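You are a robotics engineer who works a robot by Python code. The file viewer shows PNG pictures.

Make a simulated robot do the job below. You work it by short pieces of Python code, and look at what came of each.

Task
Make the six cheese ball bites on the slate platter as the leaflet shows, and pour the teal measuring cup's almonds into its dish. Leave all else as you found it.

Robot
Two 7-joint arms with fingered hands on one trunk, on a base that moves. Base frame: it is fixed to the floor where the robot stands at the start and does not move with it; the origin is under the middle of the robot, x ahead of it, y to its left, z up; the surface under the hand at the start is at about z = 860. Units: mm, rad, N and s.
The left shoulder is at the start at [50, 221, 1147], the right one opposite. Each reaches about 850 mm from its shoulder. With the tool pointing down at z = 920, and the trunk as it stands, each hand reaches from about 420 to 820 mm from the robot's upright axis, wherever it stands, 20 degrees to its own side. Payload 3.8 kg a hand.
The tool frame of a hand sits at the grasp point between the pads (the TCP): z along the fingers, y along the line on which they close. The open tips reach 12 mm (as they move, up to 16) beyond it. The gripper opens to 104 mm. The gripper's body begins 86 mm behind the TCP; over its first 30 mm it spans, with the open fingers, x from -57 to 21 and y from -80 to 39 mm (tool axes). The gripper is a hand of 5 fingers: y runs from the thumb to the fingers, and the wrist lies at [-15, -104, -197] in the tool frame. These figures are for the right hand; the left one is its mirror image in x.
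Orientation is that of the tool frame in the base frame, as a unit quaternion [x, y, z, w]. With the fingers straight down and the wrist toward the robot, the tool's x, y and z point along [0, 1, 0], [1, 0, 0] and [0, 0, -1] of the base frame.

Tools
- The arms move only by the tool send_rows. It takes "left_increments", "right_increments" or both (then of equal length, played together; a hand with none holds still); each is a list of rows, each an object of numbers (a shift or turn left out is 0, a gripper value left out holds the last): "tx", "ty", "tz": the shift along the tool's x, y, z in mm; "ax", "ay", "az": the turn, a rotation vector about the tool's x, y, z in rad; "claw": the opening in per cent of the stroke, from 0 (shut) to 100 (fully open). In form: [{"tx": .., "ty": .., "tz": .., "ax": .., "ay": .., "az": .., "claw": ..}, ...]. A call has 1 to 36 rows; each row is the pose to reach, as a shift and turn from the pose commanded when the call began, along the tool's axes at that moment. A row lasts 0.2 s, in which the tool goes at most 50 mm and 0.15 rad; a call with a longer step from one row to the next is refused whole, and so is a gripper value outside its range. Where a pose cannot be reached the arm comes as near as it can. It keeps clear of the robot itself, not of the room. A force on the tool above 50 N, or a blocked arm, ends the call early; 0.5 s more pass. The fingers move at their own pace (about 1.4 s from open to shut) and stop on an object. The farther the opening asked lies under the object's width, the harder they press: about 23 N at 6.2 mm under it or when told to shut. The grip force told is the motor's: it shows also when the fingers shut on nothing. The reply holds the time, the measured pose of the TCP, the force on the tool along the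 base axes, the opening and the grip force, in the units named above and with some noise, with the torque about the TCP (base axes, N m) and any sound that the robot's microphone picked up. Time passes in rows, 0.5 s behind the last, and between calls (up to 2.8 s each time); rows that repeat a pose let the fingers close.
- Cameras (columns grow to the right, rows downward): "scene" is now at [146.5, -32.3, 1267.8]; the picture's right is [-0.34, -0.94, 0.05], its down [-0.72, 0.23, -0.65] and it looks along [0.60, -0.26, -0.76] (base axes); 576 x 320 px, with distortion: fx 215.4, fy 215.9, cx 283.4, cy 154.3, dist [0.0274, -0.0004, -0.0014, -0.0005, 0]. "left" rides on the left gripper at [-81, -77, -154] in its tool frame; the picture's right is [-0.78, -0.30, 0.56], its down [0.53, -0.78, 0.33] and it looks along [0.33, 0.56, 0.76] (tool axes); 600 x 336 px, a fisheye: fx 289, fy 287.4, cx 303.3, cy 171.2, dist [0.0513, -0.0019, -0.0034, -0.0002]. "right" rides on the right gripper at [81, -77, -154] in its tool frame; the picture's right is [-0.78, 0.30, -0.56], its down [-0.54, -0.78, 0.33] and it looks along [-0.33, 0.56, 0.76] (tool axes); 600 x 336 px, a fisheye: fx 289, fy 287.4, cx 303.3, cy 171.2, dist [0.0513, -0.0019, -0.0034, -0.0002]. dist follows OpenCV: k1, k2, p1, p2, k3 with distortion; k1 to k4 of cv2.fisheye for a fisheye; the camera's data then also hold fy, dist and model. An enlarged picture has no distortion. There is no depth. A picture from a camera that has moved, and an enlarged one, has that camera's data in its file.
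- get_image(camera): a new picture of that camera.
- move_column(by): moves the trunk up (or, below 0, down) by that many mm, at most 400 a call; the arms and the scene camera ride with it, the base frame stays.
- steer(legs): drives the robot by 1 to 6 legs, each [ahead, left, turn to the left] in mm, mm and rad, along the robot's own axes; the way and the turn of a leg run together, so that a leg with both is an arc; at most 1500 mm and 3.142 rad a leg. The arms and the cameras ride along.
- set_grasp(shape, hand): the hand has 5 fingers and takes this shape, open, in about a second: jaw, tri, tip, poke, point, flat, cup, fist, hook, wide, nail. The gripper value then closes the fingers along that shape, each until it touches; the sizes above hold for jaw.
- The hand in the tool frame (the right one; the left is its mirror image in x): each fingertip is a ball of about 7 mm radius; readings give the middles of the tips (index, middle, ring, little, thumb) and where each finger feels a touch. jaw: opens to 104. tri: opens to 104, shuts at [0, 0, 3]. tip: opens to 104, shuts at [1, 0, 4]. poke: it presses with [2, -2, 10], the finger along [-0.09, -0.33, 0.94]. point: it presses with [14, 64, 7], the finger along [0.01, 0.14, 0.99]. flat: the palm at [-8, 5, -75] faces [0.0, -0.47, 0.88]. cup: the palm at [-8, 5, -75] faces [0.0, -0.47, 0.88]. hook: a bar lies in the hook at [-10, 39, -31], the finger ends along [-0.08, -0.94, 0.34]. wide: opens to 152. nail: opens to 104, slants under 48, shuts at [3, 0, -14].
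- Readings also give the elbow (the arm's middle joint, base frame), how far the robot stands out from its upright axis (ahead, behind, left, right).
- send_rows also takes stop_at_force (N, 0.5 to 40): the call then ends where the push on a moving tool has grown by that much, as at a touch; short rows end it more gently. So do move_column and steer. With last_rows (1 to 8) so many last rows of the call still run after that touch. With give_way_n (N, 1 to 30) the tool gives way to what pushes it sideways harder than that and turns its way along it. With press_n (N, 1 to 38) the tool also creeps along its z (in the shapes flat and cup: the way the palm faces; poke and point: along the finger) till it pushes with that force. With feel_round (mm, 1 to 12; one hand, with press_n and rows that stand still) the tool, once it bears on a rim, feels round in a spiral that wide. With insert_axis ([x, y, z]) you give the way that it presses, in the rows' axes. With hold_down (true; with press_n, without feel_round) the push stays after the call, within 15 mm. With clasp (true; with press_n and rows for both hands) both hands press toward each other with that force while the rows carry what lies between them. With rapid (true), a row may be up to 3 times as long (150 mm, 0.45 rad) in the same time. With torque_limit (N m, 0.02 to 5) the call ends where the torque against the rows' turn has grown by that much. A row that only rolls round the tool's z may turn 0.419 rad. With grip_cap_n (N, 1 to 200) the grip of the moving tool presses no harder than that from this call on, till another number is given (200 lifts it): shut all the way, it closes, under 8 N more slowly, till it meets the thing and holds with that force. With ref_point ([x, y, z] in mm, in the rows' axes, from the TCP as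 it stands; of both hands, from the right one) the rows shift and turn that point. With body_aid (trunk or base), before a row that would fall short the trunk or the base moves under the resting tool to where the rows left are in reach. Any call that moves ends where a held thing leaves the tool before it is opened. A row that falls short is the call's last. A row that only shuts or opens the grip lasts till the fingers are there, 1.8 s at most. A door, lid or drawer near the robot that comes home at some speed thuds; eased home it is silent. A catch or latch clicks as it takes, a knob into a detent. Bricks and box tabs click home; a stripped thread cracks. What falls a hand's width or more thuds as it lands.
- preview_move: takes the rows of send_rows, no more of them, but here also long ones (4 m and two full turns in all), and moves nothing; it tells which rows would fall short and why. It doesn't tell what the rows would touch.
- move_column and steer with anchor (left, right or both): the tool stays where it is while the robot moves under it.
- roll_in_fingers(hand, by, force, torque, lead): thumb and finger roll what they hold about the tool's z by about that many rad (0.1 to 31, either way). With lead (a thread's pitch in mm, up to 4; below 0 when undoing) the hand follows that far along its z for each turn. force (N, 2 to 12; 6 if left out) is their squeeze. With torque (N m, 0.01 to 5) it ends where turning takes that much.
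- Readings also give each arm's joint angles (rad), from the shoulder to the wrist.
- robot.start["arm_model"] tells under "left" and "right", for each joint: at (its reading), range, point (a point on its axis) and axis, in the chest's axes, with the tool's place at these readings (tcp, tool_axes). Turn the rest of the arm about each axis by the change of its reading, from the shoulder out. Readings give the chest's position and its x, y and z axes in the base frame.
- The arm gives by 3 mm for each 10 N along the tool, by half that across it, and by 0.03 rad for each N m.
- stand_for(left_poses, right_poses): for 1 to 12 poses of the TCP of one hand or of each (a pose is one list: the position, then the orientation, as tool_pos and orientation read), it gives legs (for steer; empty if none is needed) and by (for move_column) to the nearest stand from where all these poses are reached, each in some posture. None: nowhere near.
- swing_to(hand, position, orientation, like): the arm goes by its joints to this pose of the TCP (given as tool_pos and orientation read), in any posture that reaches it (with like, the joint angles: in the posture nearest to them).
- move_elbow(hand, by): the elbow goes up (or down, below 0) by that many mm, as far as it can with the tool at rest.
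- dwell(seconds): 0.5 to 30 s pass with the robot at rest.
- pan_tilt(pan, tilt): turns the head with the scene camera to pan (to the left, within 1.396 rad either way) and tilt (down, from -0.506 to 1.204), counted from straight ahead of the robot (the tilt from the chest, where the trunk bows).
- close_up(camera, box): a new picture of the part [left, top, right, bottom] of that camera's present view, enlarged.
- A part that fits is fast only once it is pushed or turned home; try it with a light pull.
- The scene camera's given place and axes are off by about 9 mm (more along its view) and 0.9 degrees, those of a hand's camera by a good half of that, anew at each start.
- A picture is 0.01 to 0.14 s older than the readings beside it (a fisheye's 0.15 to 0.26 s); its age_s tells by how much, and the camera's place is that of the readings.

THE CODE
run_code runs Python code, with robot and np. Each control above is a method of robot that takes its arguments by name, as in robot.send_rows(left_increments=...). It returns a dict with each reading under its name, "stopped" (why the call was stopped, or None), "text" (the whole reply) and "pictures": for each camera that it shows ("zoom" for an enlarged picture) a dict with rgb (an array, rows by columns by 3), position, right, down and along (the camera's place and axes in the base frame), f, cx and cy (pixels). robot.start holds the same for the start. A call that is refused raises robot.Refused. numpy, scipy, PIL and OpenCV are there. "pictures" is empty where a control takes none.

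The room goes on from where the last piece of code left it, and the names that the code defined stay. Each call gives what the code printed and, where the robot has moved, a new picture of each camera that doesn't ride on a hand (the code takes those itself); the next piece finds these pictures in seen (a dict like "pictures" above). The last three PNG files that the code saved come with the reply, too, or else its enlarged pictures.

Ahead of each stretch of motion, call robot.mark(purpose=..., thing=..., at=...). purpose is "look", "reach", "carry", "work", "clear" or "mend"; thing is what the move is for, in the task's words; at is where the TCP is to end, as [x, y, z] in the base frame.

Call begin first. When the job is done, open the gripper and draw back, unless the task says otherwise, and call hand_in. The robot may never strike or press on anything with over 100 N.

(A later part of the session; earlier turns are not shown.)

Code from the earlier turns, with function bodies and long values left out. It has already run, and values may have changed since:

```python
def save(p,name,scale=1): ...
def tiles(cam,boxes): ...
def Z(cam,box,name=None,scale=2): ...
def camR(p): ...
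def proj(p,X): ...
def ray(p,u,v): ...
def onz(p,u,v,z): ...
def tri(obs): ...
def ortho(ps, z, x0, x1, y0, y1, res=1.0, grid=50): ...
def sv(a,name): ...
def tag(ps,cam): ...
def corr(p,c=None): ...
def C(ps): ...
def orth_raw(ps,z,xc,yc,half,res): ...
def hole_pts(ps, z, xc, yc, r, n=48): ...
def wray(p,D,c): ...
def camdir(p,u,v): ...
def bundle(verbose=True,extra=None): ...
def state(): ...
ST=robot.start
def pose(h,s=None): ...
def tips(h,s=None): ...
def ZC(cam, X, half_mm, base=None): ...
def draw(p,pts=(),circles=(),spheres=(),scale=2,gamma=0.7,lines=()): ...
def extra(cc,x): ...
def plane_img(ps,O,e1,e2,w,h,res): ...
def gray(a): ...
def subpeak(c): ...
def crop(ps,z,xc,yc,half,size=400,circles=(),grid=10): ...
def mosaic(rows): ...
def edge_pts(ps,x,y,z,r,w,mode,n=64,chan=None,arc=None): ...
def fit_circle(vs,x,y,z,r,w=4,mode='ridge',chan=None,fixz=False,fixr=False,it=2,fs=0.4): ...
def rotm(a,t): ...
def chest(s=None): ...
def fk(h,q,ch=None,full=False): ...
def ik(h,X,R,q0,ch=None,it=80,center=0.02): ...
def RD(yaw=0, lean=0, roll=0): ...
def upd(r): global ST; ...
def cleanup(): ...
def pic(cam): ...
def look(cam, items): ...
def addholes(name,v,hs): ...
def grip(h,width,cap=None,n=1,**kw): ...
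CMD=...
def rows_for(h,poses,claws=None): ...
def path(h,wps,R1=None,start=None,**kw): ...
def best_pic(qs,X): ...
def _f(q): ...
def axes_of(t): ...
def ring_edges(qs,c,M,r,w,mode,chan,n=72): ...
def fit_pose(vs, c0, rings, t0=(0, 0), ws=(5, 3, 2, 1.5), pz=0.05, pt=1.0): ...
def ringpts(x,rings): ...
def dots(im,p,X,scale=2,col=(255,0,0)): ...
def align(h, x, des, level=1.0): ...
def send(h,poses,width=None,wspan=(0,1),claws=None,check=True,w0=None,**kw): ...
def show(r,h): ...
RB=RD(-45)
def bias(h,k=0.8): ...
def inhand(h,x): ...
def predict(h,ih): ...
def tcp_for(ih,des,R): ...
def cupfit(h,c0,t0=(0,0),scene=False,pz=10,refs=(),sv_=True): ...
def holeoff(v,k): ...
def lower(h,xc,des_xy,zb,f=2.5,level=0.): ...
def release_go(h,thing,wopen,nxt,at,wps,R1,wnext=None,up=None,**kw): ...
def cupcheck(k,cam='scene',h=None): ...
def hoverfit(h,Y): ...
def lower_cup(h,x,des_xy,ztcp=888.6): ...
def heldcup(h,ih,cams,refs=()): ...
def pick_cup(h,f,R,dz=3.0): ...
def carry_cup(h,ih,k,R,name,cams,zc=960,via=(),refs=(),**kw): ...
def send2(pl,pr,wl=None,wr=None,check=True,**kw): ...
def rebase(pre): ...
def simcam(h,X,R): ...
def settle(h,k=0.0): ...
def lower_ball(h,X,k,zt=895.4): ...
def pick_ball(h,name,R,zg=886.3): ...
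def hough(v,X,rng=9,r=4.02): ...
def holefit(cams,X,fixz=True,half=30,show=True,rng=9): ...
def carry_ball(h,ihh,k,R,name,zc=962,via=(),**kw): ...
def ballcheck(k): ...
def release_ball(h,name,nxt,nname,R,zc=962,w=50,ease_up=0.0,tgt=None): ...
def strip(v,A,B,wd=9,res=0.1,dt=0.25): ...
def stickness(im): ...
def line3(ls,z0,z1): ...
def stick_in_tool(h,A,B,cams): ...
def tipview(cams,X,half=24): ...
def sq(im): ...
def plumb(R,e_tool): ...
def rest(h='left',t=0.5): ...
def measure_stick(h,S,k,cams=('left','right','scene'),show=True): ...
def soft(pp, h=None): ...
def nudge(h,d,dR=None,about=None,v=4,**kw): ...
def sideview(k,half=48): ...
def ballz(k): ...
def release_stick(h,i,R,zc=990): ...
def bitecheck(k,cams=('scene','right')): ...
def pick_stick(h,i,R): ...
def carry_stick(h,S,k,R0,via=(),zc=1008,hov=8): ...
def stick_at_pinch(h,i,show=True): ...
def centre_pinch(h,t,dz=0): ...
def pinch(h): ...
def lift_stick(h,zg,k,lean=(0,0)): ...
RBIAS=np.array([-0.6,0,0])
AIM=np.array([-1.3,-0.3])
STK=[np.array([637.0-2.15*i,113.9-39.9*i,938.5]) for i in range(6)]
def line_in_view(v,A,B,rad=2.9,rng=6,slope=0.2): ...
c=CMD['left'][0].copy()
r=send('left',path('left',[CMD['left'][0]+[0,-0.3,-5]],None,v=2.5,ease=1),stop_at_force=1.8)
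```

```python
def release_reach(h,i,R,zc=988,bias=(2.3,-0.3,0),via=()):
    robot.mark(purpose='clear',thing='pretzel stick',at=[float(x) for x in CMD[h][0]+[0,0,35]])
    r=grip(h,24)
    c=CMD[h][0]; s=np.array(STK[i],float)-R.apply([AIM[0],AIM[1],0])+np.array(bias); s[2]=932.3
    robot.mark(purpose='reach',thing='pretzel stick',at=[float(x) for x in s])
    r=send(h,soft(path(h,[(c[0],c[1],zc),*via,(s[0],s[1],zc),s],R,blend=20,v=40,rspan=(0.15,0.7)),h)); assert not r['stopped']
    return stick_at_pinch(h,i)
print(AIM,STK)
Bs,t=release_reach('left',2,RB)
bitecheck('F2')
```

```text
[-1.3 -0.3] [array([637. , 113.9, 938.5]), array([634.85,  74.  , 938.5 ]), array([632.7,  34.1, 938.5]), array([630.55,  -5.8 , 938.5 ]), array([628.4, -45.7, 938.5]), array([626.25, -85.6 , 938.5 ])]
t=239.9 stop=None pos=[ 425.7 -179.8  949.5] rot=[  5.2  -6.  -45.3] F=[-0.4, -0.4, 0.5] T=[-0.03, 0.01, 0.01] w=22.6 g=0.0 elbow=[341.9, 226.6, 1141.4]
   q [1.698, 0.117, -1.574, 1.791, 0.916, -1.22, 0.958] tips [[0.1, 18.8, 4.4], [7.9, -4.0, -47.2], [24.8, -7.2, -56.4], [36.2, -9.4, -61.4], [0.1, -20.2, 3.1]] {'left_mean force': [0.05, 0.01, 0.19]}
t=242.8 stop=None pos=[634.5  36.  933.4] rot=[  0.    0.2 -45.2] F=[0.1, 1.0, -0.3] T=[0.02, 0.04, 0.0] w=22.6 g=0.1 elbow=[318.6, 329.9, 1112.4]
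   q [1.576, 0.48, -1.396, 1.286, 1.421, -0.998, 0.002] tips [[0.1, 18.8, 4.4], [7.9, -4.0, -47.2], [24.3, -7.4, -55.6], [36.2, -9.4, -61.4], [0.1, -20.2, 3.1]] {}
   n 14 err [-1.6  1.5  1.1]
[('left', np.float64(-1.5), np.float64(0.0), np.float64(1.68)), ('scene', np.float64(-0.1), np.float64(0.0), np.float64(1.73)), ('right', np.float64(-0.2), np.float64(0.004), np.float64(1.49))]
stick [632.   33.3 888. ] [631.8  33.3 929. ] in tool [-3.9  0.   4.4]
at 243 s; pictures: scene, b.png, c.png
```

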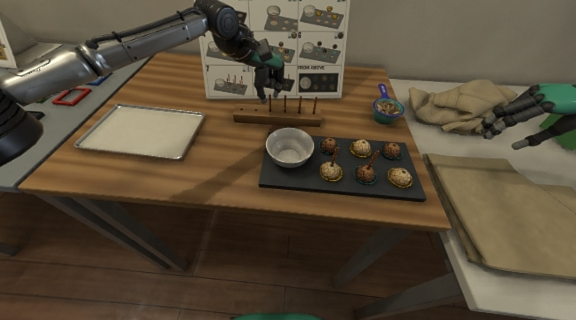

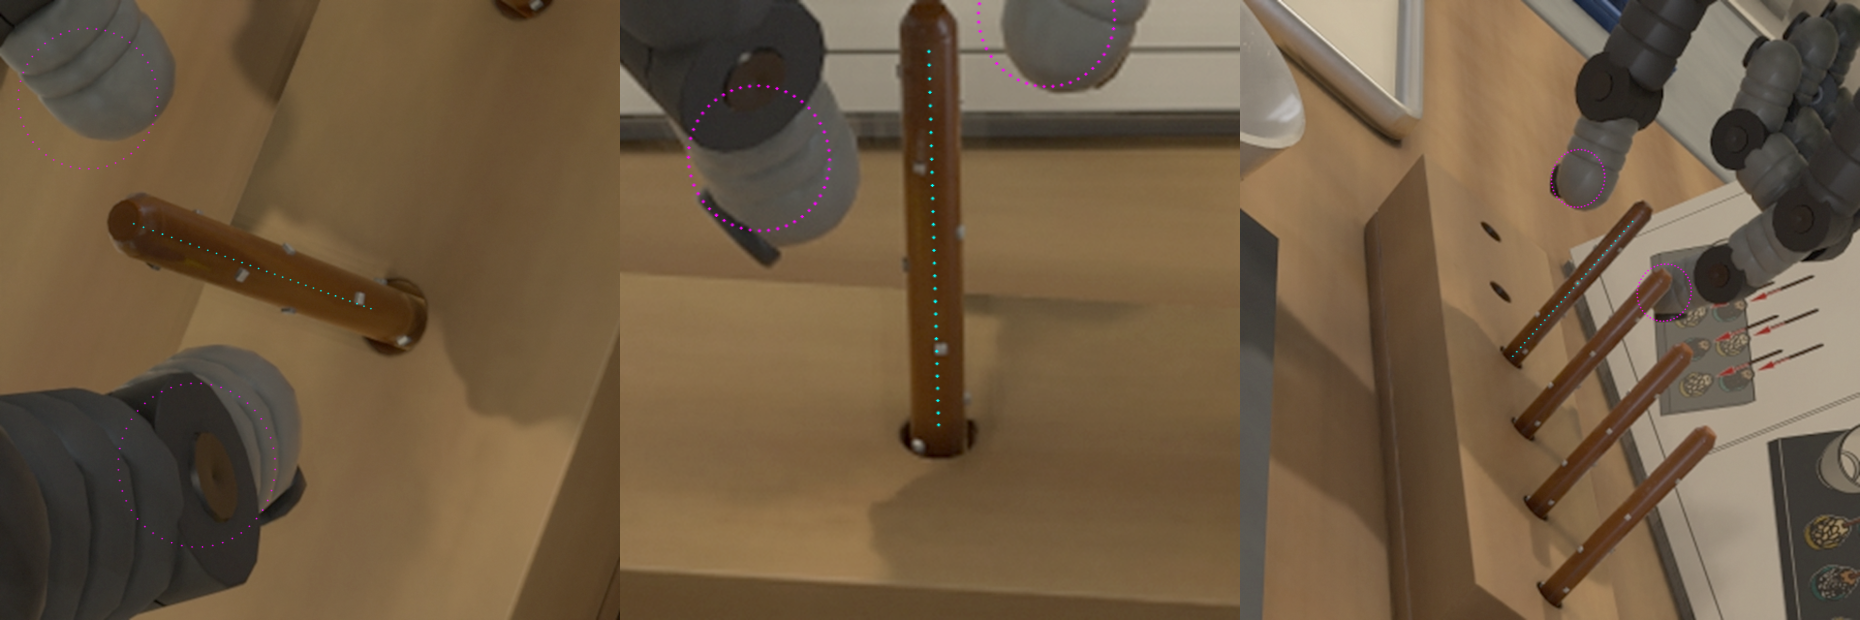

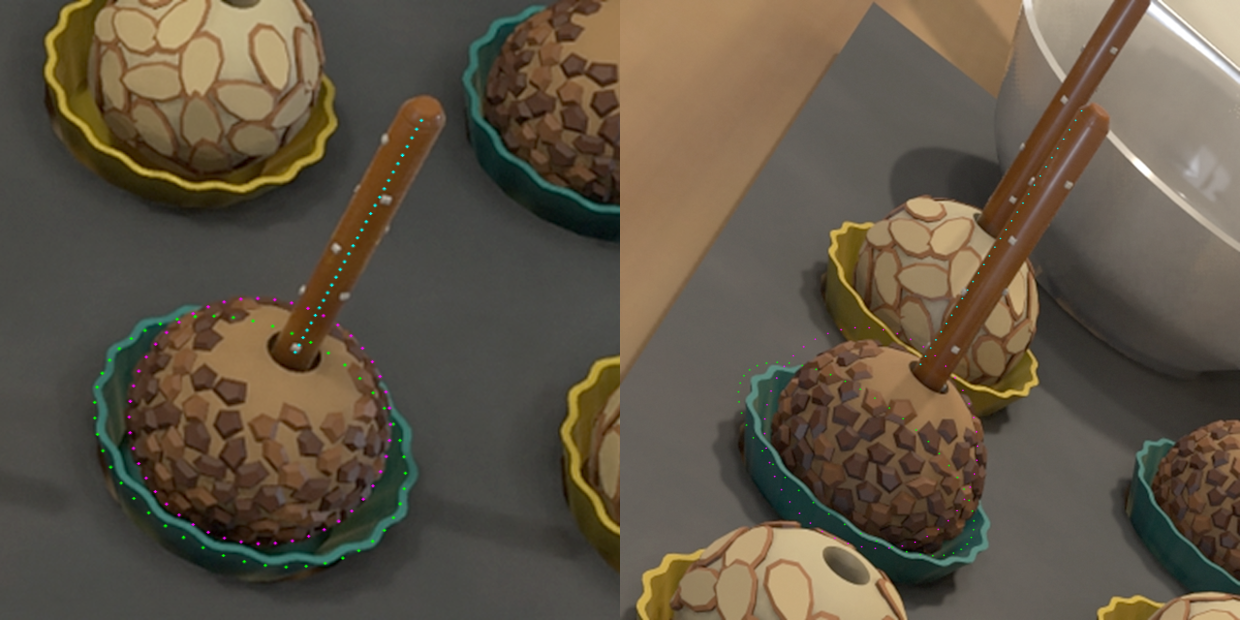

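```python
centre_pinch('left',t,dz=-0.5)
Bs,t=stick_at_pinch('left',2)
```

```text
t=243.7 stop=None pos=[632.   32.2 933.2] rot=[  0.    0.2 -45.2] F=[0.2, -0.3, -0.1] T=[0.01, -0.01, 0.02] w=22.6 g=0.1 elbow=[316.7, 331.5, 1112.8]
   q [1.574, 0.48, -1.398, 1.295, 1.414, -0.995, 0.012] tips [[0.1, 18.8, 4.4], [7.9, -4.0, -47.2], [24.3, -7.4, -55.6], [36.2, -9.4, -61.4], [0.1, -20.2, 3.1]] {}
   n 3 err [-2.6 -0.3  1.4]
[('left', np.float64(-0.9), np.float64(0.004), np.float64(1.54)), ('scene', np.float64(-0.1), np.float64(0.004), np.float64(1.77)), ('right', np.float64(-0.3), np.float64(0.004), np.float64(1.48))]
stick [632.2  33.5 888. ] [632.1  33.7 929. ] in tool [ 1.1 -1.   4.2]
at 244 s; pictures: scene, b.png
```

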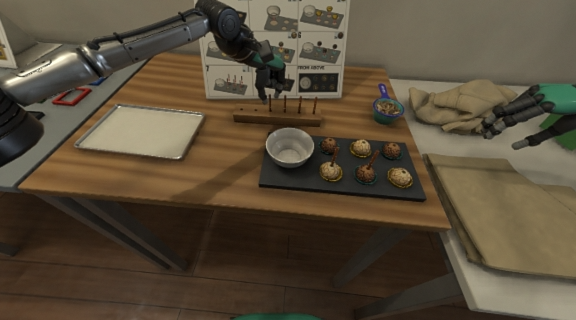

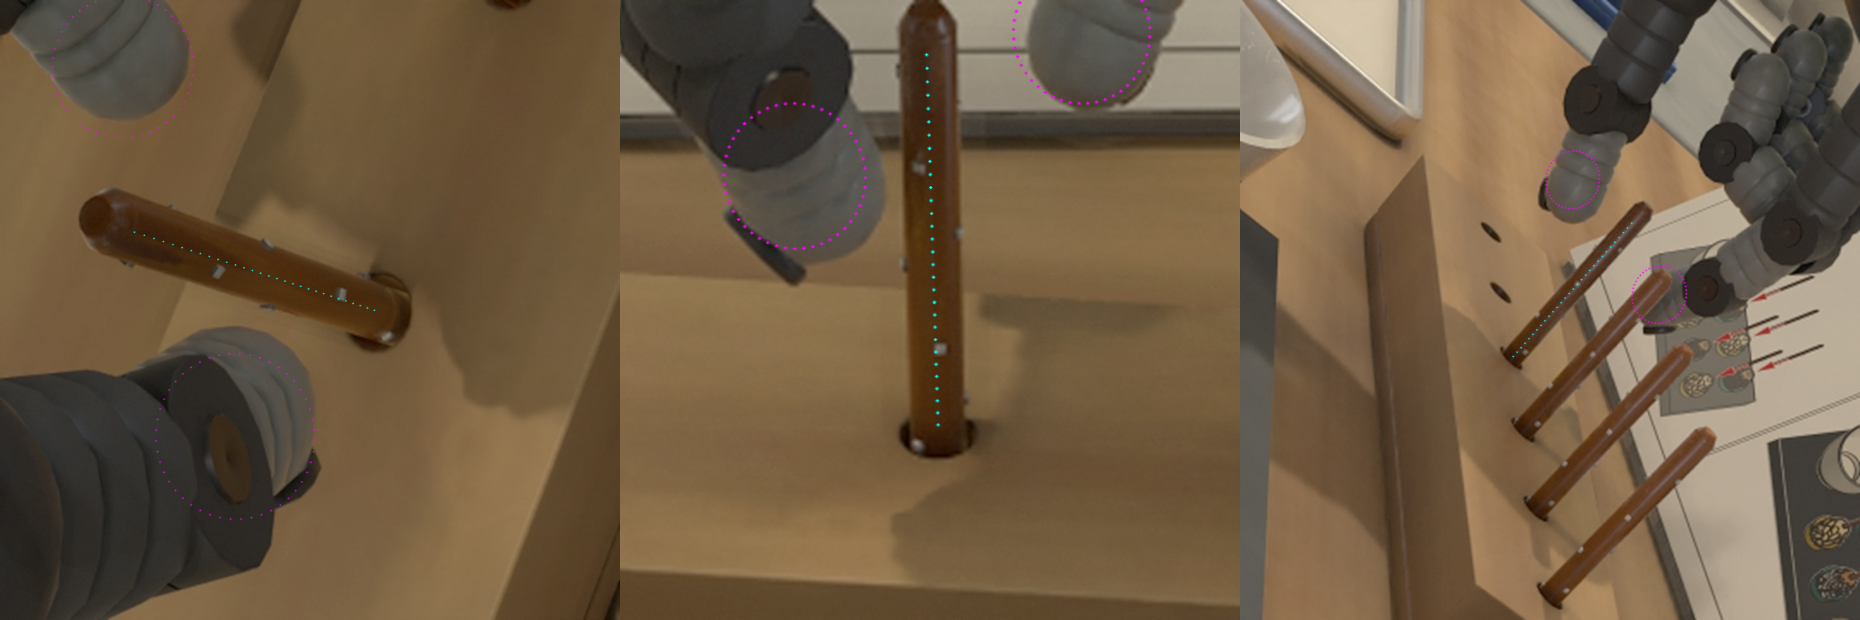

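```python
r=robot.get_image(camera='left'); print([k for k in r.keys()]); 
P=[]
for _ in range(6):
    r=robot.get_image(camera='left'); P.append(r['pictures']['left']['position'])
print(np.array(P)); print(r['text'][:600])
print(fk('left',np.array(ST['left_joint angles'])))
```

```text
['stopped', 'text', 'taken', 'pictures']
[[ 521.5   28.  1086.1]
 [ 521.5   28.  1086.1]
 [ 521.5   28.  1086.1]
 [ 521.5   28.  1086.1]
 [ 521.5   28.  1086.1]
 [ 521.5   28.  1086.1]]
taken
(array([632.3656,  32.6578, 932.4878]), array([[ 0.7077,  0.7065, -0.0013],
       [ 0.7065, -0.7077,  0.0009],
       [-0.0003, -0.0015, -1.    ]]))
at 244 s; pictures: none, as the robot has not moved
```

```python
zg=pinch('left')
```

```text
t=245.1 stop=None pos=[631.7  32.1 933.2] rot=[  0.    0.2 -45.2] F=[-0.7, -0.1, 0.7] T=[-0.06, 0.01, -0.01] w=0.1 g=3.5 elbow=[316.7, 331.5, 1112.8]
   q [1.574, 0.48, -1.398, 1.295, 1.414, -0.997, 0.012] tips [[-2.2, 1.0, 3.5], [8.5, -4.3, -50.0], [24.7, -7.4, -57.9], [35.6, -7.8, -63.4], [0.1, -6.1, 3.7]] {'left_mean force': [-0.33, -0.11, 0.11]}
Traceback (most recent call last):
  File "code108", line 1, in <module>
    zg=pinch('left')
  File "code96", line 10, in pinch
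    assert ok
           ^^
AssertionError
at 245 s; pictures: scene, c.png
```

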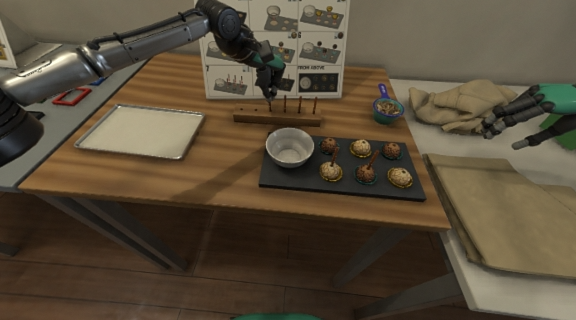

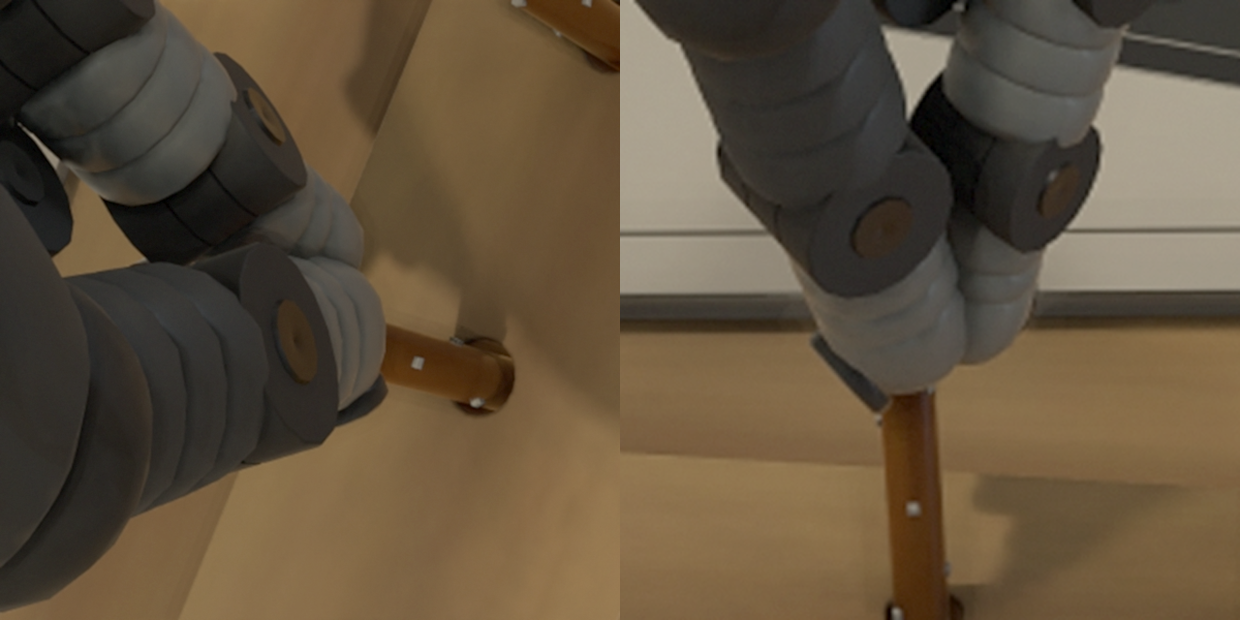

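```python
qs={'A':([1.576,0.48,-1.396,1.286,1.421,-0.998,0.002],[634.5,36,933.4]),'B':([1.574,0.48,-1.398,1.295,1.414,-0.995,0.012],[632,32.2,933.2]),'B2':([1.574,0.48,-1.398,1.295,1.414,-0.997,0.012],[631.7,32.1,933.2])}
for k,(q,p) in qs.items(): print(k,fk('left',np.array(q))[0].round(1),p)
print(ST['chest position'],ST['chest axes'],CMD['left'][0])
ims=[]
for c in ('left','scene','right'):
    u=look(c,[(pose('left')[0]-[0,0,15],40)]); ims.append(sq(draw(u[1])))
sv(np.hstack(ims),'c.png'); cleanup()
```

```text
A [634.1  35.1 933.6] [634.5, 36, 933.4]
B [632.3  32.7 932.5] [632, 32.2, 933.2]
B2 [632.   32.9 932.2] [631.7, 32.1, 933.2]
[10.5, -0.4, 1150.5] [[0.9896, 0.0026, -0.1437], [-0.0026, 1.0, 0.0001], [0.1437, 0.0003, 0.9896]] [634.5641  32.4603 931.8   ]
at 245 s; pictures: c.png
```

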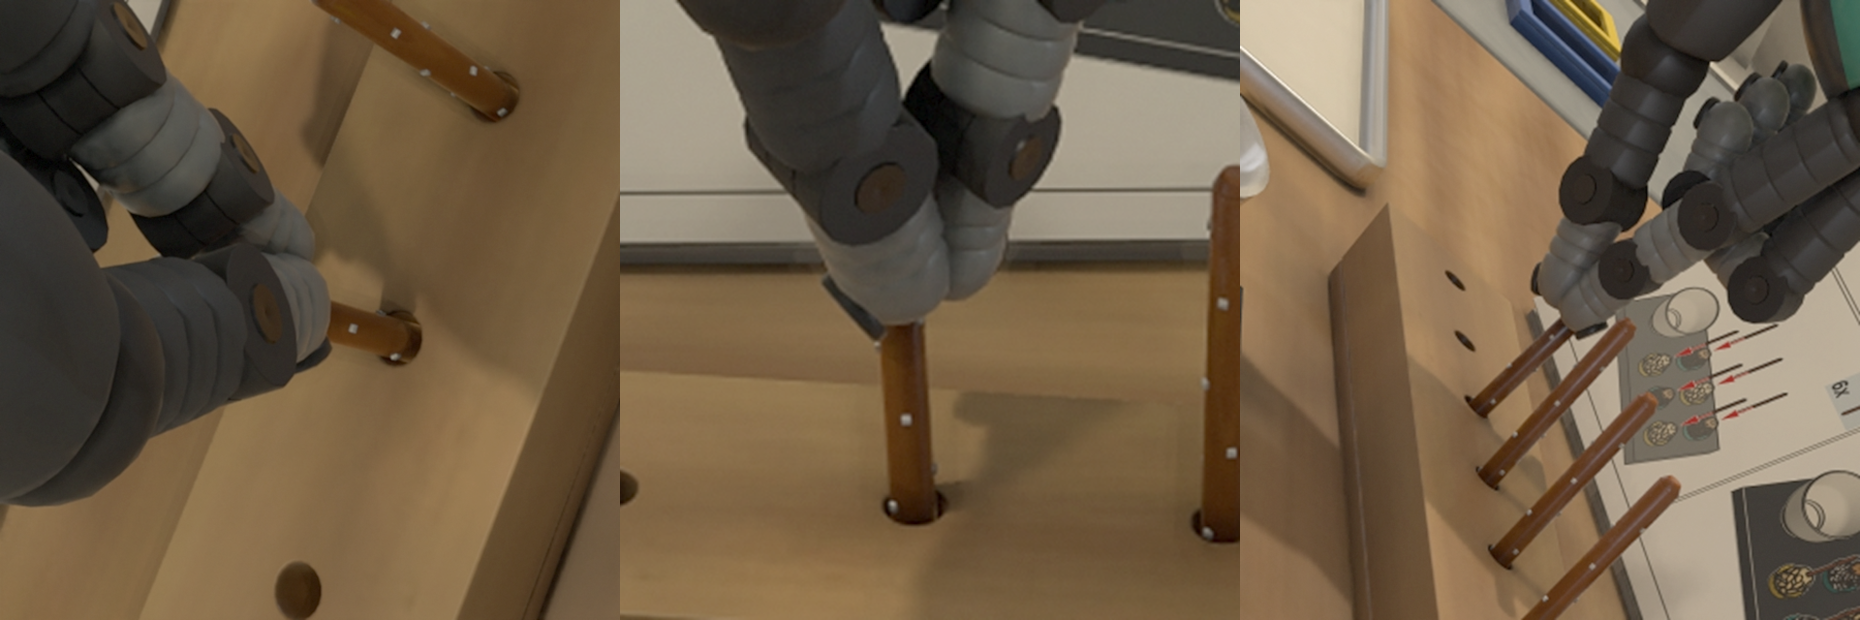

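```python
robot.mark(purpose='mend',thing='pretzel stick',at=[634,36,933])
grip('left',18)
def pose2(h):
    p,R=pose(h); x,_=fk(h,np.array(ST[h+'_joint angles'])); return (p+x)/2,R
def stick_at_pinch(h,i,show=True):
    p,R=pose(h); zt=min(p[2]-16,932)
    ls,vs=stick_in_tool(h,np.array([*STK[i][:2],888]),np.array([*STK[i][:2],zt]),['left','scene','right'])
    x,_=fk(h,np.array(ST[h+'_joint angles'])); pm=0.35*p+0.65*x
    for l in ls:
        if l['cam']=='right': l['o']=l['o']+RBIAS
        if l['cam']=='left': l['o']=l['o']+(pm-p)
    A,B=line3([l for l in ls if l['sc']>1.2],888,929); t=R.inv().apply(B-pm)
    print('stick',A.round(1),B.round(1),'in tool',t.round(1),'(reading',R.inv().apply(B-p).round(1),'fk',R.inv().apply(B-x).round(1),')')
    if show: sv(np.hstack([sq(draw(u[1],lines=[(l['A'],l['B']+(l['B']-l['A'])*0.6)],spheres=[(x,7) for x in tips(h)[[0,4]]])) for u,l in zip(vs,ls)]),'b.png')
    cleanup(); return B,t
Bs,t=stick_at_pinch('left',2)
```

```text
t=246.3 stop=None pos=[632.   32.2 933.2] rot=[  0.    0.2 -45.2] F=[-0.2, 0.2, 0.2] T=[0.01, -0.01, 0.0] w=18.2 g=0.0 elbow=[316.7, 331.5, 1112.8]
   q [1.574, 0.48, -1.398, 1.295, 1.414, -0.997, 0.012] tips [[0.1, 14.9, 3.7], [8.3, -3.8, -47.1], [24.5, -6.7, -55.1], [36.4, -7.7, -62.7], [0.4, -16.5, 3.2]] {'left_mean force': [-0.23, 0.15, 0.07]}
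[('left', np.float64(1.4), np.float64(0.052), np.float64(0.95)), ('scene', np.float64(1.7), np.float64(0.06), np.float64(1.53)), ('right', np.float64(-2.3), np.float64(-0.06), np.float64(1.36))]
stick [634.2  35.1 888. ] [638.3  38.  929. ] in tool [8.2 0.6 3.5] (reading [8.6 0.3 4.2] fk [8.  0.8 3.2] )
at 246 s; pictures: scene, b.png
```

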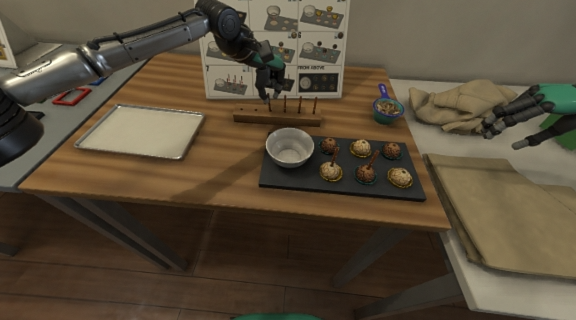

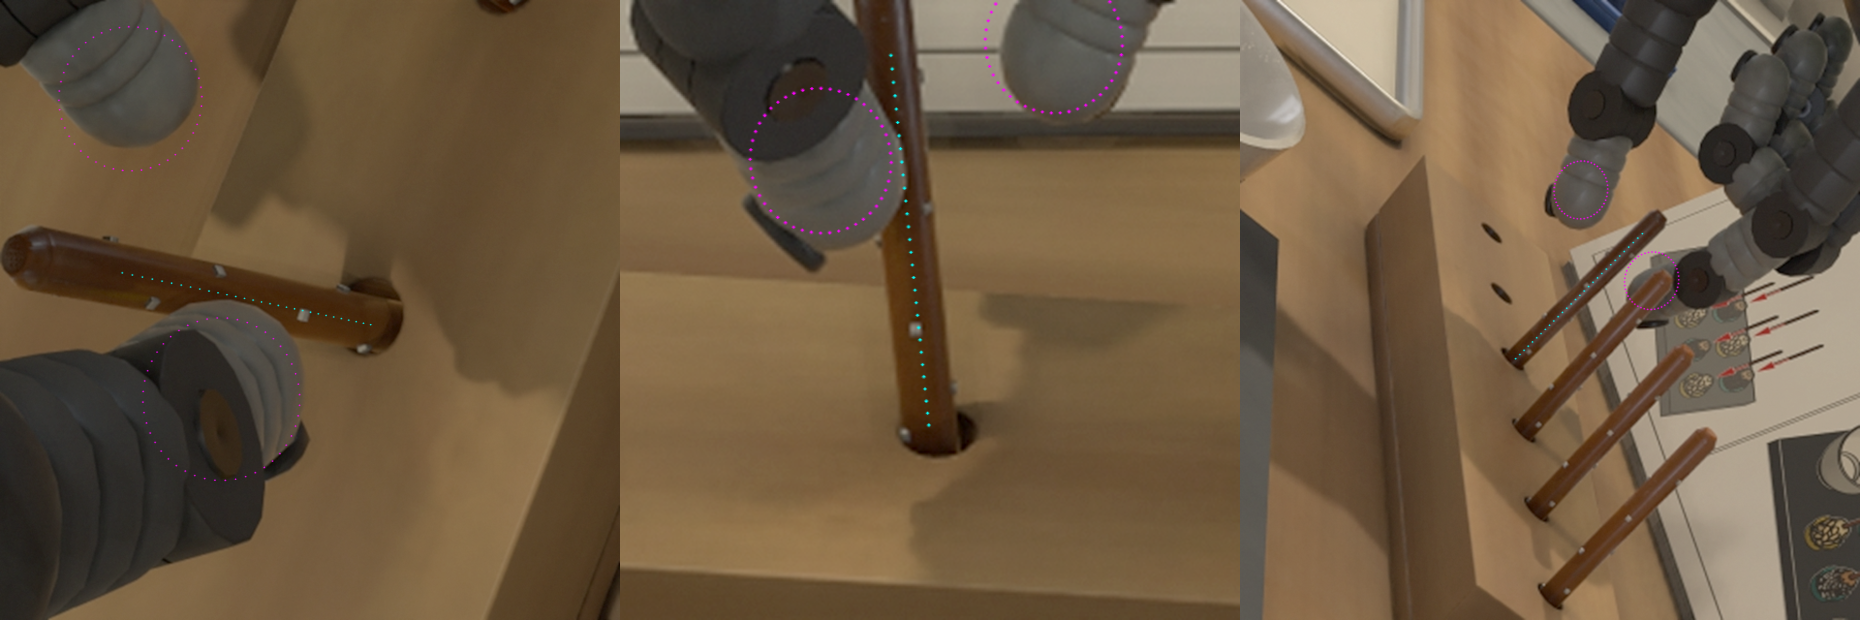

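```python
robot.mark(purpose='mend',thing='pretzel stick',at=[639,38,933])
p,R=pose('left'); d=R.apply([t[0]-(-0.6),t[1]+0.3,0]); d[2]=-0.3; print(d)
nudge('left',d,v=6)
Bs,t=stick_at_pinch('left',2)
```

```text
[ 6.8643  5.5566 -0.3   ]
t=247.3 stop=None pos=[638.8  37.7 931.1] rot=[  0.    0.2 -45.2] F=[0.0, 0.6, 0.3] T=[-0.04, 0.0, -0.03] w=18.5 g=0.0 elbow=[319.4, 328.6, 1110.1]
   q [1.573, 0.473, -1.389, 1.26, 1.428, -0.997, -0.023] tips [[0.1, 14.9, 3.7], [8.3, -3.8, -47.1], [24.5, -6.7, -55.1], [36.4, -7.7, -62.7], [0.4, -16.5, 3.2]] {}
   n 5 err [-2.6 -0.3 -0.4]
[('left', np.float64(2.5), np.float64(0.056), np.float64(1.48)), ('scene', np.float64(1.7), np.float64(0.06), np.float64(1.7)), ('right', np.float64(-2.1), np.float64(-0.06), np.float64(1.37))]
stick [634.3  35.7 888. ] [638.3  38.5 929. ] in tool [-0.2 -0.9  3.6] (reading [ 0.2 -0.9  2.1] fk [-0.4 -1.   4.3] )
at 247 s; pictures: scene, b.png
```

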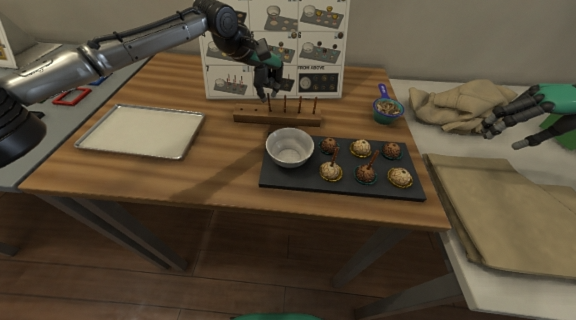

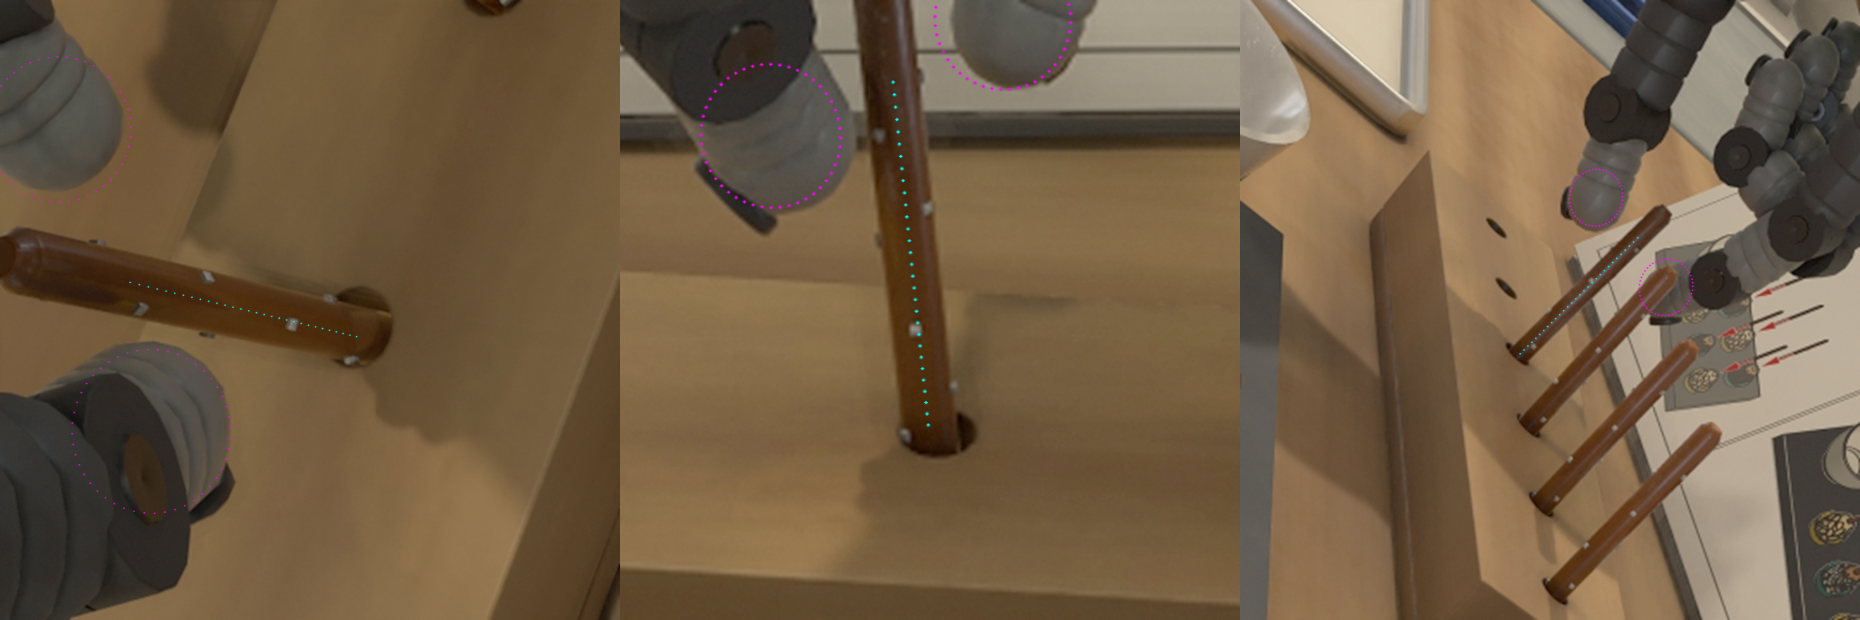

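```python
zg=pinch('left')
```

```text
t=248.9 stop=None pos=[638.8  37.6 931.1] rot=[  0.    0.2 -45.2] F=[0.0, -0.1, -0.6] T=[-0.02, 0.01, 0.01] w=2.0 g=3.7 elbow=[319.4, 328.6, 1110.1]
   q [1.573, 0.473, -1.389, 1.26, 1.428, -0.997, -0.021] tips [[-1.4, 6.7, 3.4], [8.8, -4.7, -52.8], [24.7, -6.2, -61.2], [35.8, -7.5, -65.5], [0.3, -9.2, 2.8]] {'left_mean force': [0.05, 0.36, 0.01], 'left_touch': [[-3.5, 1.9, 4.4], None, None, None, [-2.4, -4.5, 2.7]]}
touch minus tip, x: [-2.1 -2.7]
at 249 s; pictures: scene, c.png
```

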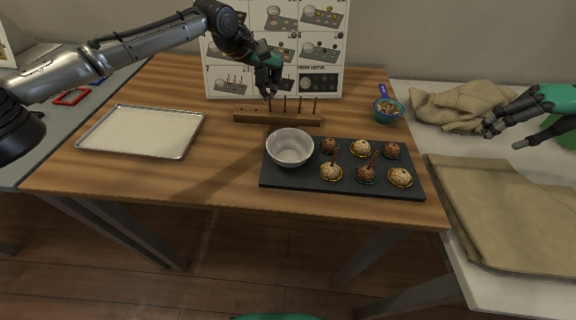

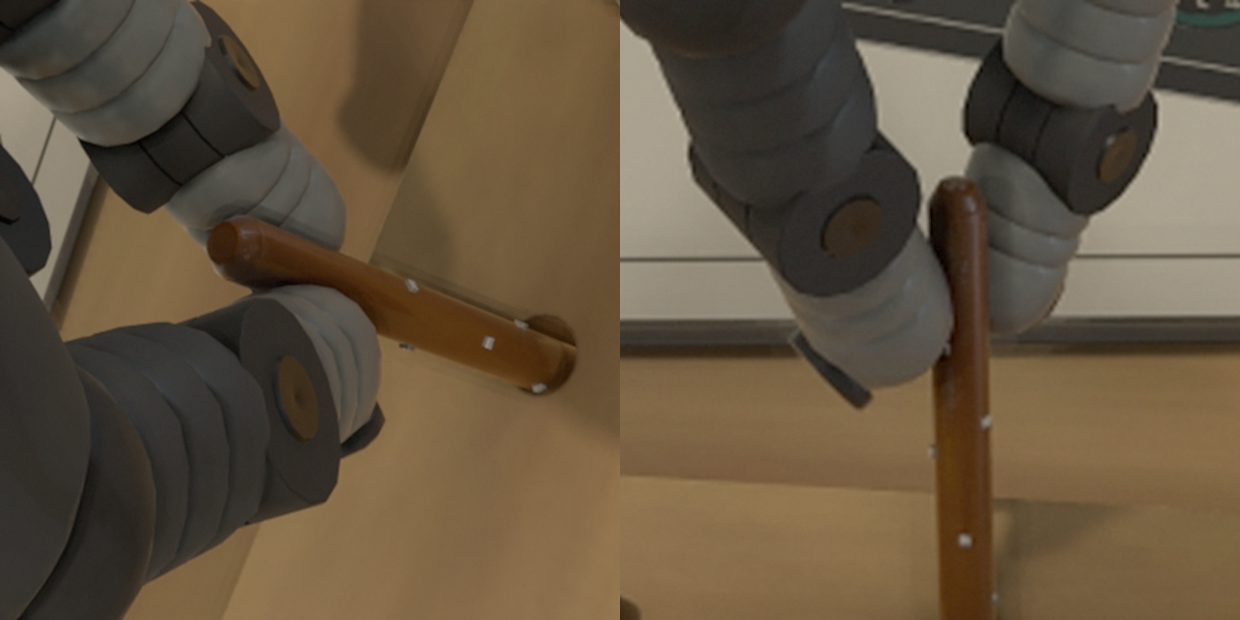

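```python
S=lift_stick('left',zg+1.0,'F3',lean=(0.04,0.02))
```

```text
t=250.6 stop=None pos=[639.9  37.6 969.5] rot=[  0.    0.2 -45.2] F=[0.8, -0.2, -0.7] T=[-0.04, 0.0, 0.01] w=1.3 g=3.7 elbow=[321.6, 330.7, 1129.7]
   q [1.632, 0.466, -1.375, 1.25, 1.466, -1.054, -0.024] tips [[-2.2, 6.5, 3.3], [8.0, -2.7, -54.9], [23.9, -6.3, -61.7], [35.4, -7.7, -67.7], [0.3, -9.2, 2.8]] {'left_touch': [[-2.7, 2.0, 4.0], None, None, None, [-2.4, -4.7, 3.0]]}
   n 8 err [-3.  -1.2  0. ]
[('left', np.float64(-0.9), np.float64(0.02), np.float64(1.45)), ('scene', np.float64(-1.6), np.float64(0.008), np.float64(1.74)), ('right', np.float64(3.0), np.float64(-0.08), np.float64(1.56))]
stick in tool [-7.5 -3.5 66.6] [-0.082 -0.052  0.995]
at 251 s; pictures: scene, b.png
```

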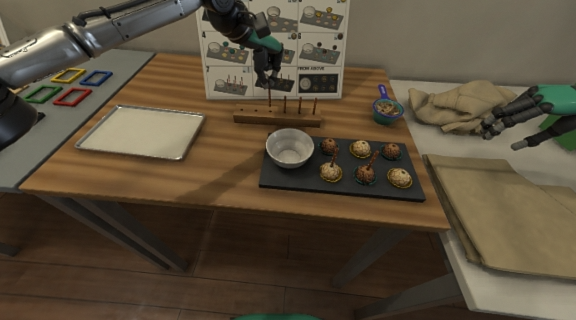

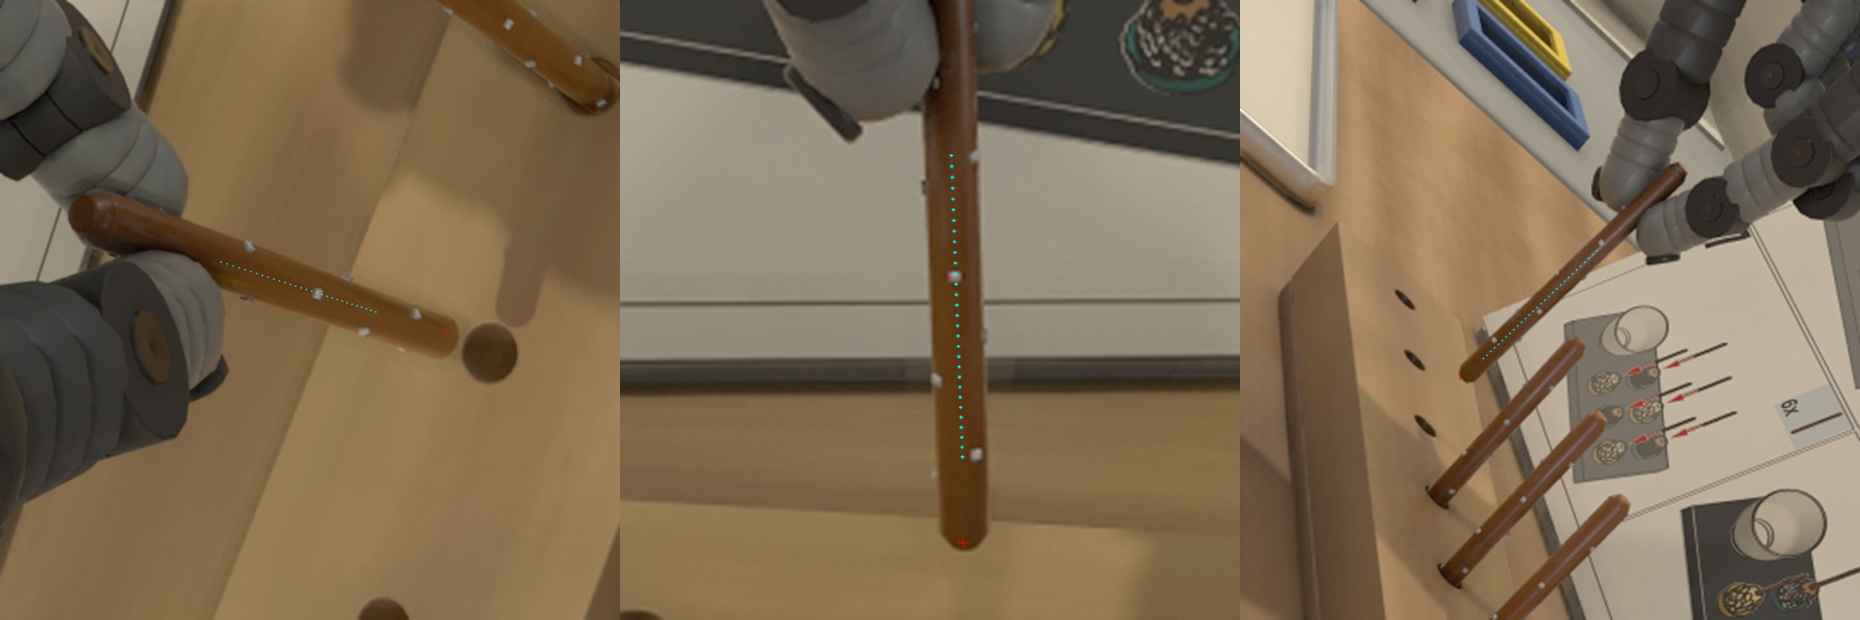

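```python
A,B=carry_stick('left',S,'F3',RB,via=[(500,-170,1008)])
```

```text
t=254.3 stop=None pos=[ 419.  -252.4  982.2] rot=[  3.1  -4.6 -45.3] F=[0.4, 0.2, -0.3] T=[0.01, 0.02, 0.01] w=1.3 g=4.0 elbow=[332.6, 156.6, 1165.0]
   q [1.766, -0.119, -1.541, 1.532, 1.025, -1.21, 0.939] tips [[-2.2, 6.5, 3.3], [7.7, -3.5, -54.2], [24.9, -6.0, -62.0], [36.0, -6.3, -67.3], [0.3, -8.8, 2.7]] {'left_touch': [[-2.9, 2.2, 3.8], None, None, None, [-3.5, -3.2, 2.8]]}
   n 17 err [-3.7  1.1  1.2]
  left hole sc 0.79 anchor [0.3 1.4 0.2] stick c -1.4 m -0.012 sc 1.66
  right hole sc 0.99 anchor [-2.3  1.   1. ] stick c -0.0 m -0.004 sc 1.29
  scene hole sc 0.99 anchor [-0.1 -0.1 -0. ] stick c -1.8 m 0.0 sc 1.56
['left', 'right', 'scene'] axis at hole level: off [-3.7  0.2] top leans (x,y) deg [ 0.5 -0.4] tip above 9.2
at 254 s; pictures: scene, a.png
```

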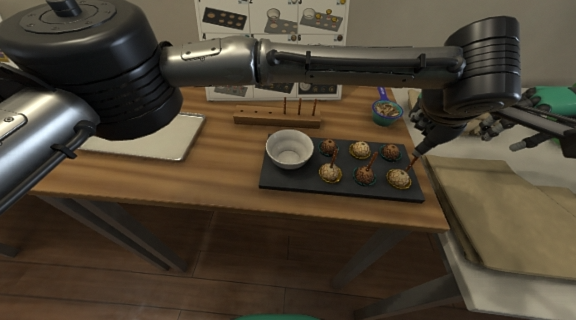

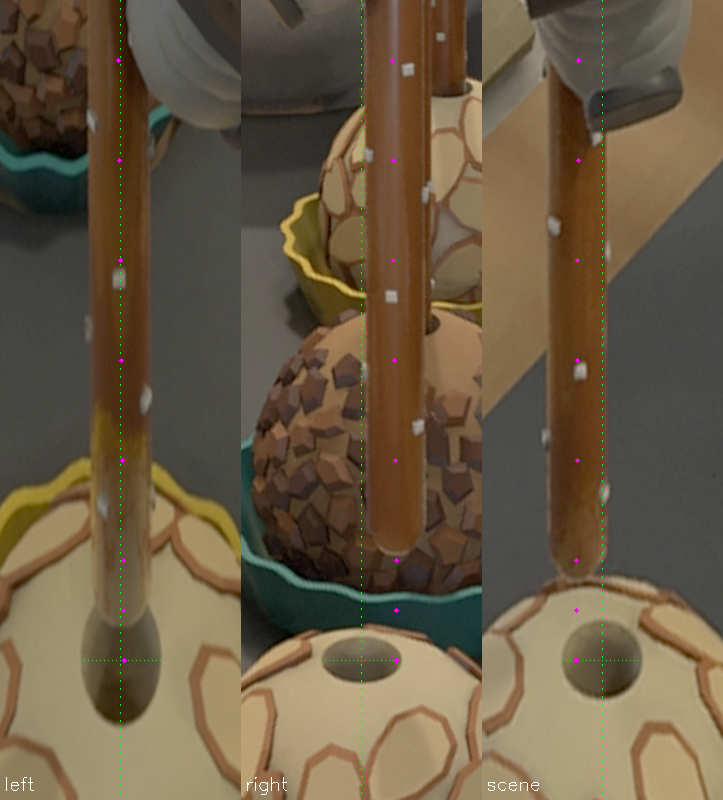

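```python
robot.mark(purpose='work',thing='pretzel stick',at=[422,-253,951])
nudge('left',[3.3,-0.2,-7.5])
A,B=measure_stick('left',S,'F3')
```

```text
t=255.6 stop=None pos=[ 423.6 -253.3  973.6] rot=[  3.1  -4.6 -45.3] F=[-0.5, 0.1, 0.4] T=[0.01, 0.01, 0.0] w=1.3 g=3.3 elbow=[332.6, 155.8, 1158.2]
   q [1.752, -0.12, -1.553, 1.522, 1.012, -1.197, 0.937] tips [[-2.2, 6.5, 3.3], [7.7, -3.5, -54.2], [24.9, -6.0, -62.0], [36.0, -6.3, -67.3], [0.3, -8.8, 2.7]] {'left_touch': [[-2.6, 2.4, 4.0], None, None, None, [-2.9, -4.8, 3.9]]}
   n 6 err [-2.4  0.4  0.1]
  left hole sc 0.79 anchor [-0.1  0.5 -0. ] stick c -0.1 m -0.012 sc 1.45
  right hole sc 0.99 anchor [-2.2  1.   1. ] stick c 1.6 m -0.004 sc 1.23
  scene hole sc 0.87 anchor [ 0.  -0.1  0.1] stick c -2.7 m 0.0 sc 1.64
['left', 'right', 'scene'] axis at hole level: off [-0.5 -0.5] top leans (x,y) deg [ 0.5 -0.4] tip above 0.6
at 256 s; pictures: scene, a.png
```

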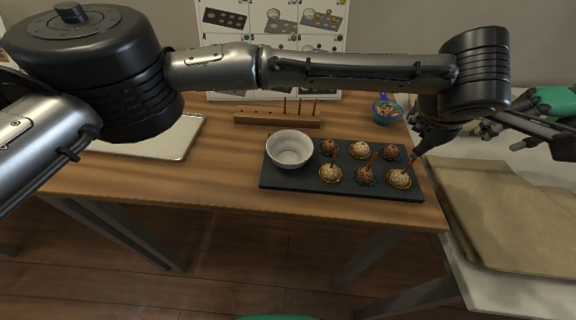

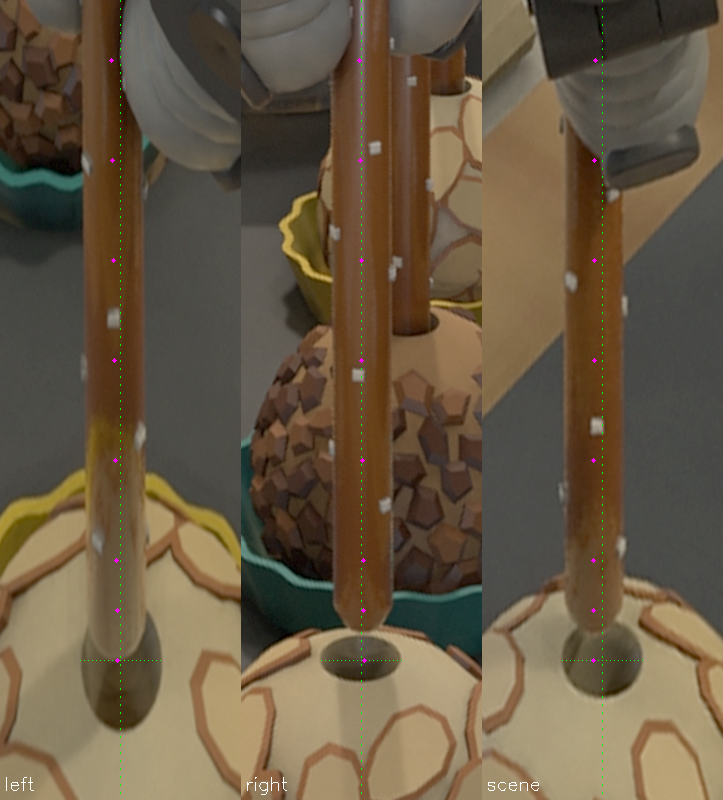

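```python
def push_stick(h,d,depth=31):
    c=CMD[h][0].copy(); d=np.array([d[0],d[1],0.])
    r=send(h,path(h,[c+d+[0,0,-1.5],c+d+[0,0,-depth]],None,v=4,ease=1,blend=0.5),stop_at_force=2.0)
    print('heard',r.get('heard'),r[h+'_wrist_force']); return r
r=push_stick('left',(0.4,0.5))
bitecheck('F3')
```

```text
t=257.8 stop=stopped in row 8 (left hand): the force on the tool changed by as much as was asked; the commanded pose now lies on the row's line, as far along as the tool got pos=[ 422.8 -253.5  951. ] rot=[  3.1  -4.6 -45.3] F=[-0.1, 0.2, 0.3] T=[0.04, 0.0, 0.01] w=2.5 g=4.7 elbow=[335.6, 154.7, 1148.5]
   q [1.714, -0.122, -1.585, 1.52, 0.97, -1.173, 0.953] tips [[-1.4, 3.7, 3.2], [8.5, -2.7, -54.5], [24.9, -6.6, -63.0], [37.6, -6.0, -67.7], [0.4, -6.0, 2.2]] {'heard': 'snap'}
   n 9 err [-3.6 -0.3  8.5]
heard snap [-0.1, 0.2, 0.3]
at 258 s; pictures: scene, c.png
```

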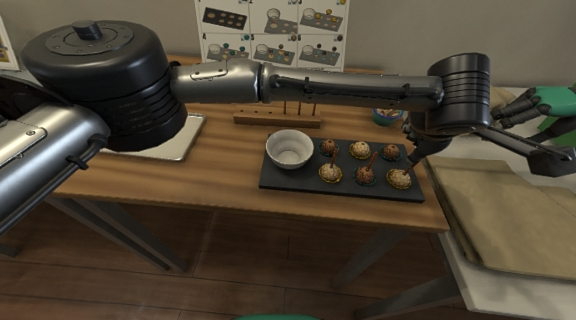

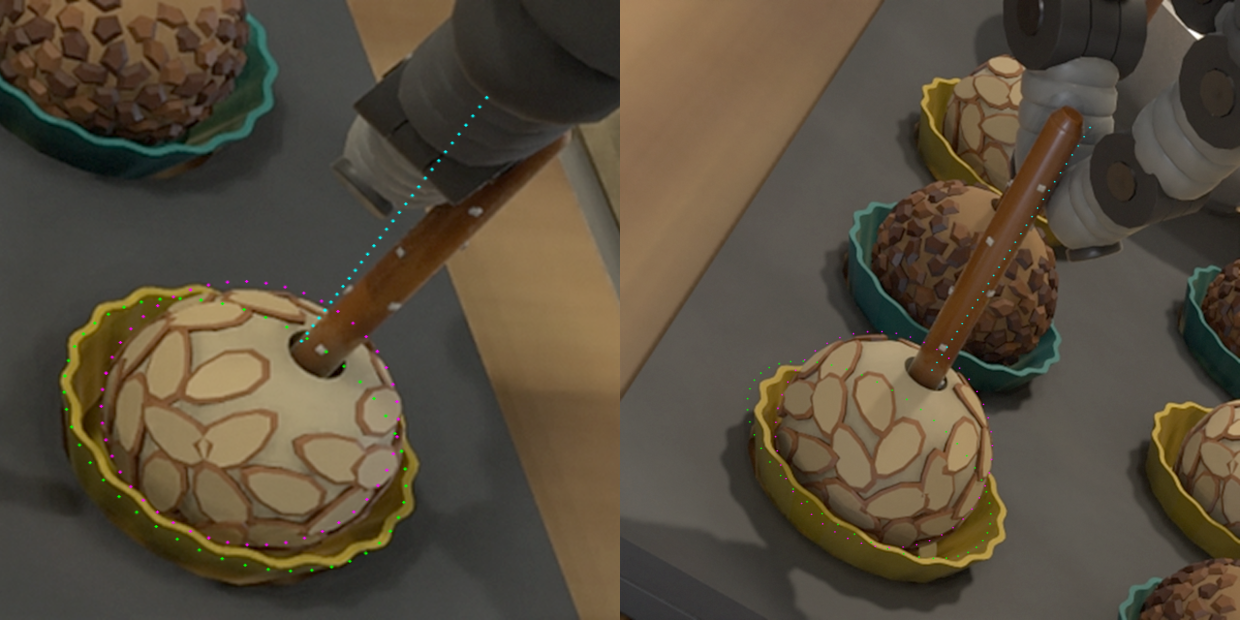

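```python
robot.mark(purpose='clear',thing='pretzel stick',at=[423,-253,951])
grip('left',24)
bitecheck('F3'); sideview('F3')
```

```text
t=259.1 stop=None pos=[ 423.  -253.5  951. ] rot=[  3.1  -4.6 -45.3] F=[-0.1, 0.3, -0.7] T=[-0.03, 0.0, -0.01] w=23.7 g=0.1 elbow=[335.6, 154.7, 1148.5]
   q [1.714, -0.122, -1.585, 1.52, 0.97, -1.173, 0.953] tips [[0.3, 19.2, 4.1], [7.6, -4.6, -47.1], [24.7, -7.4, -54.9], [35.5, -7.5, -62.4], [0.3, -20.0, 3.3]] {'left_mean force': [0.17, -0.09, -0.13]}
at 259 s; pictures: scene, c.png, b.png
```

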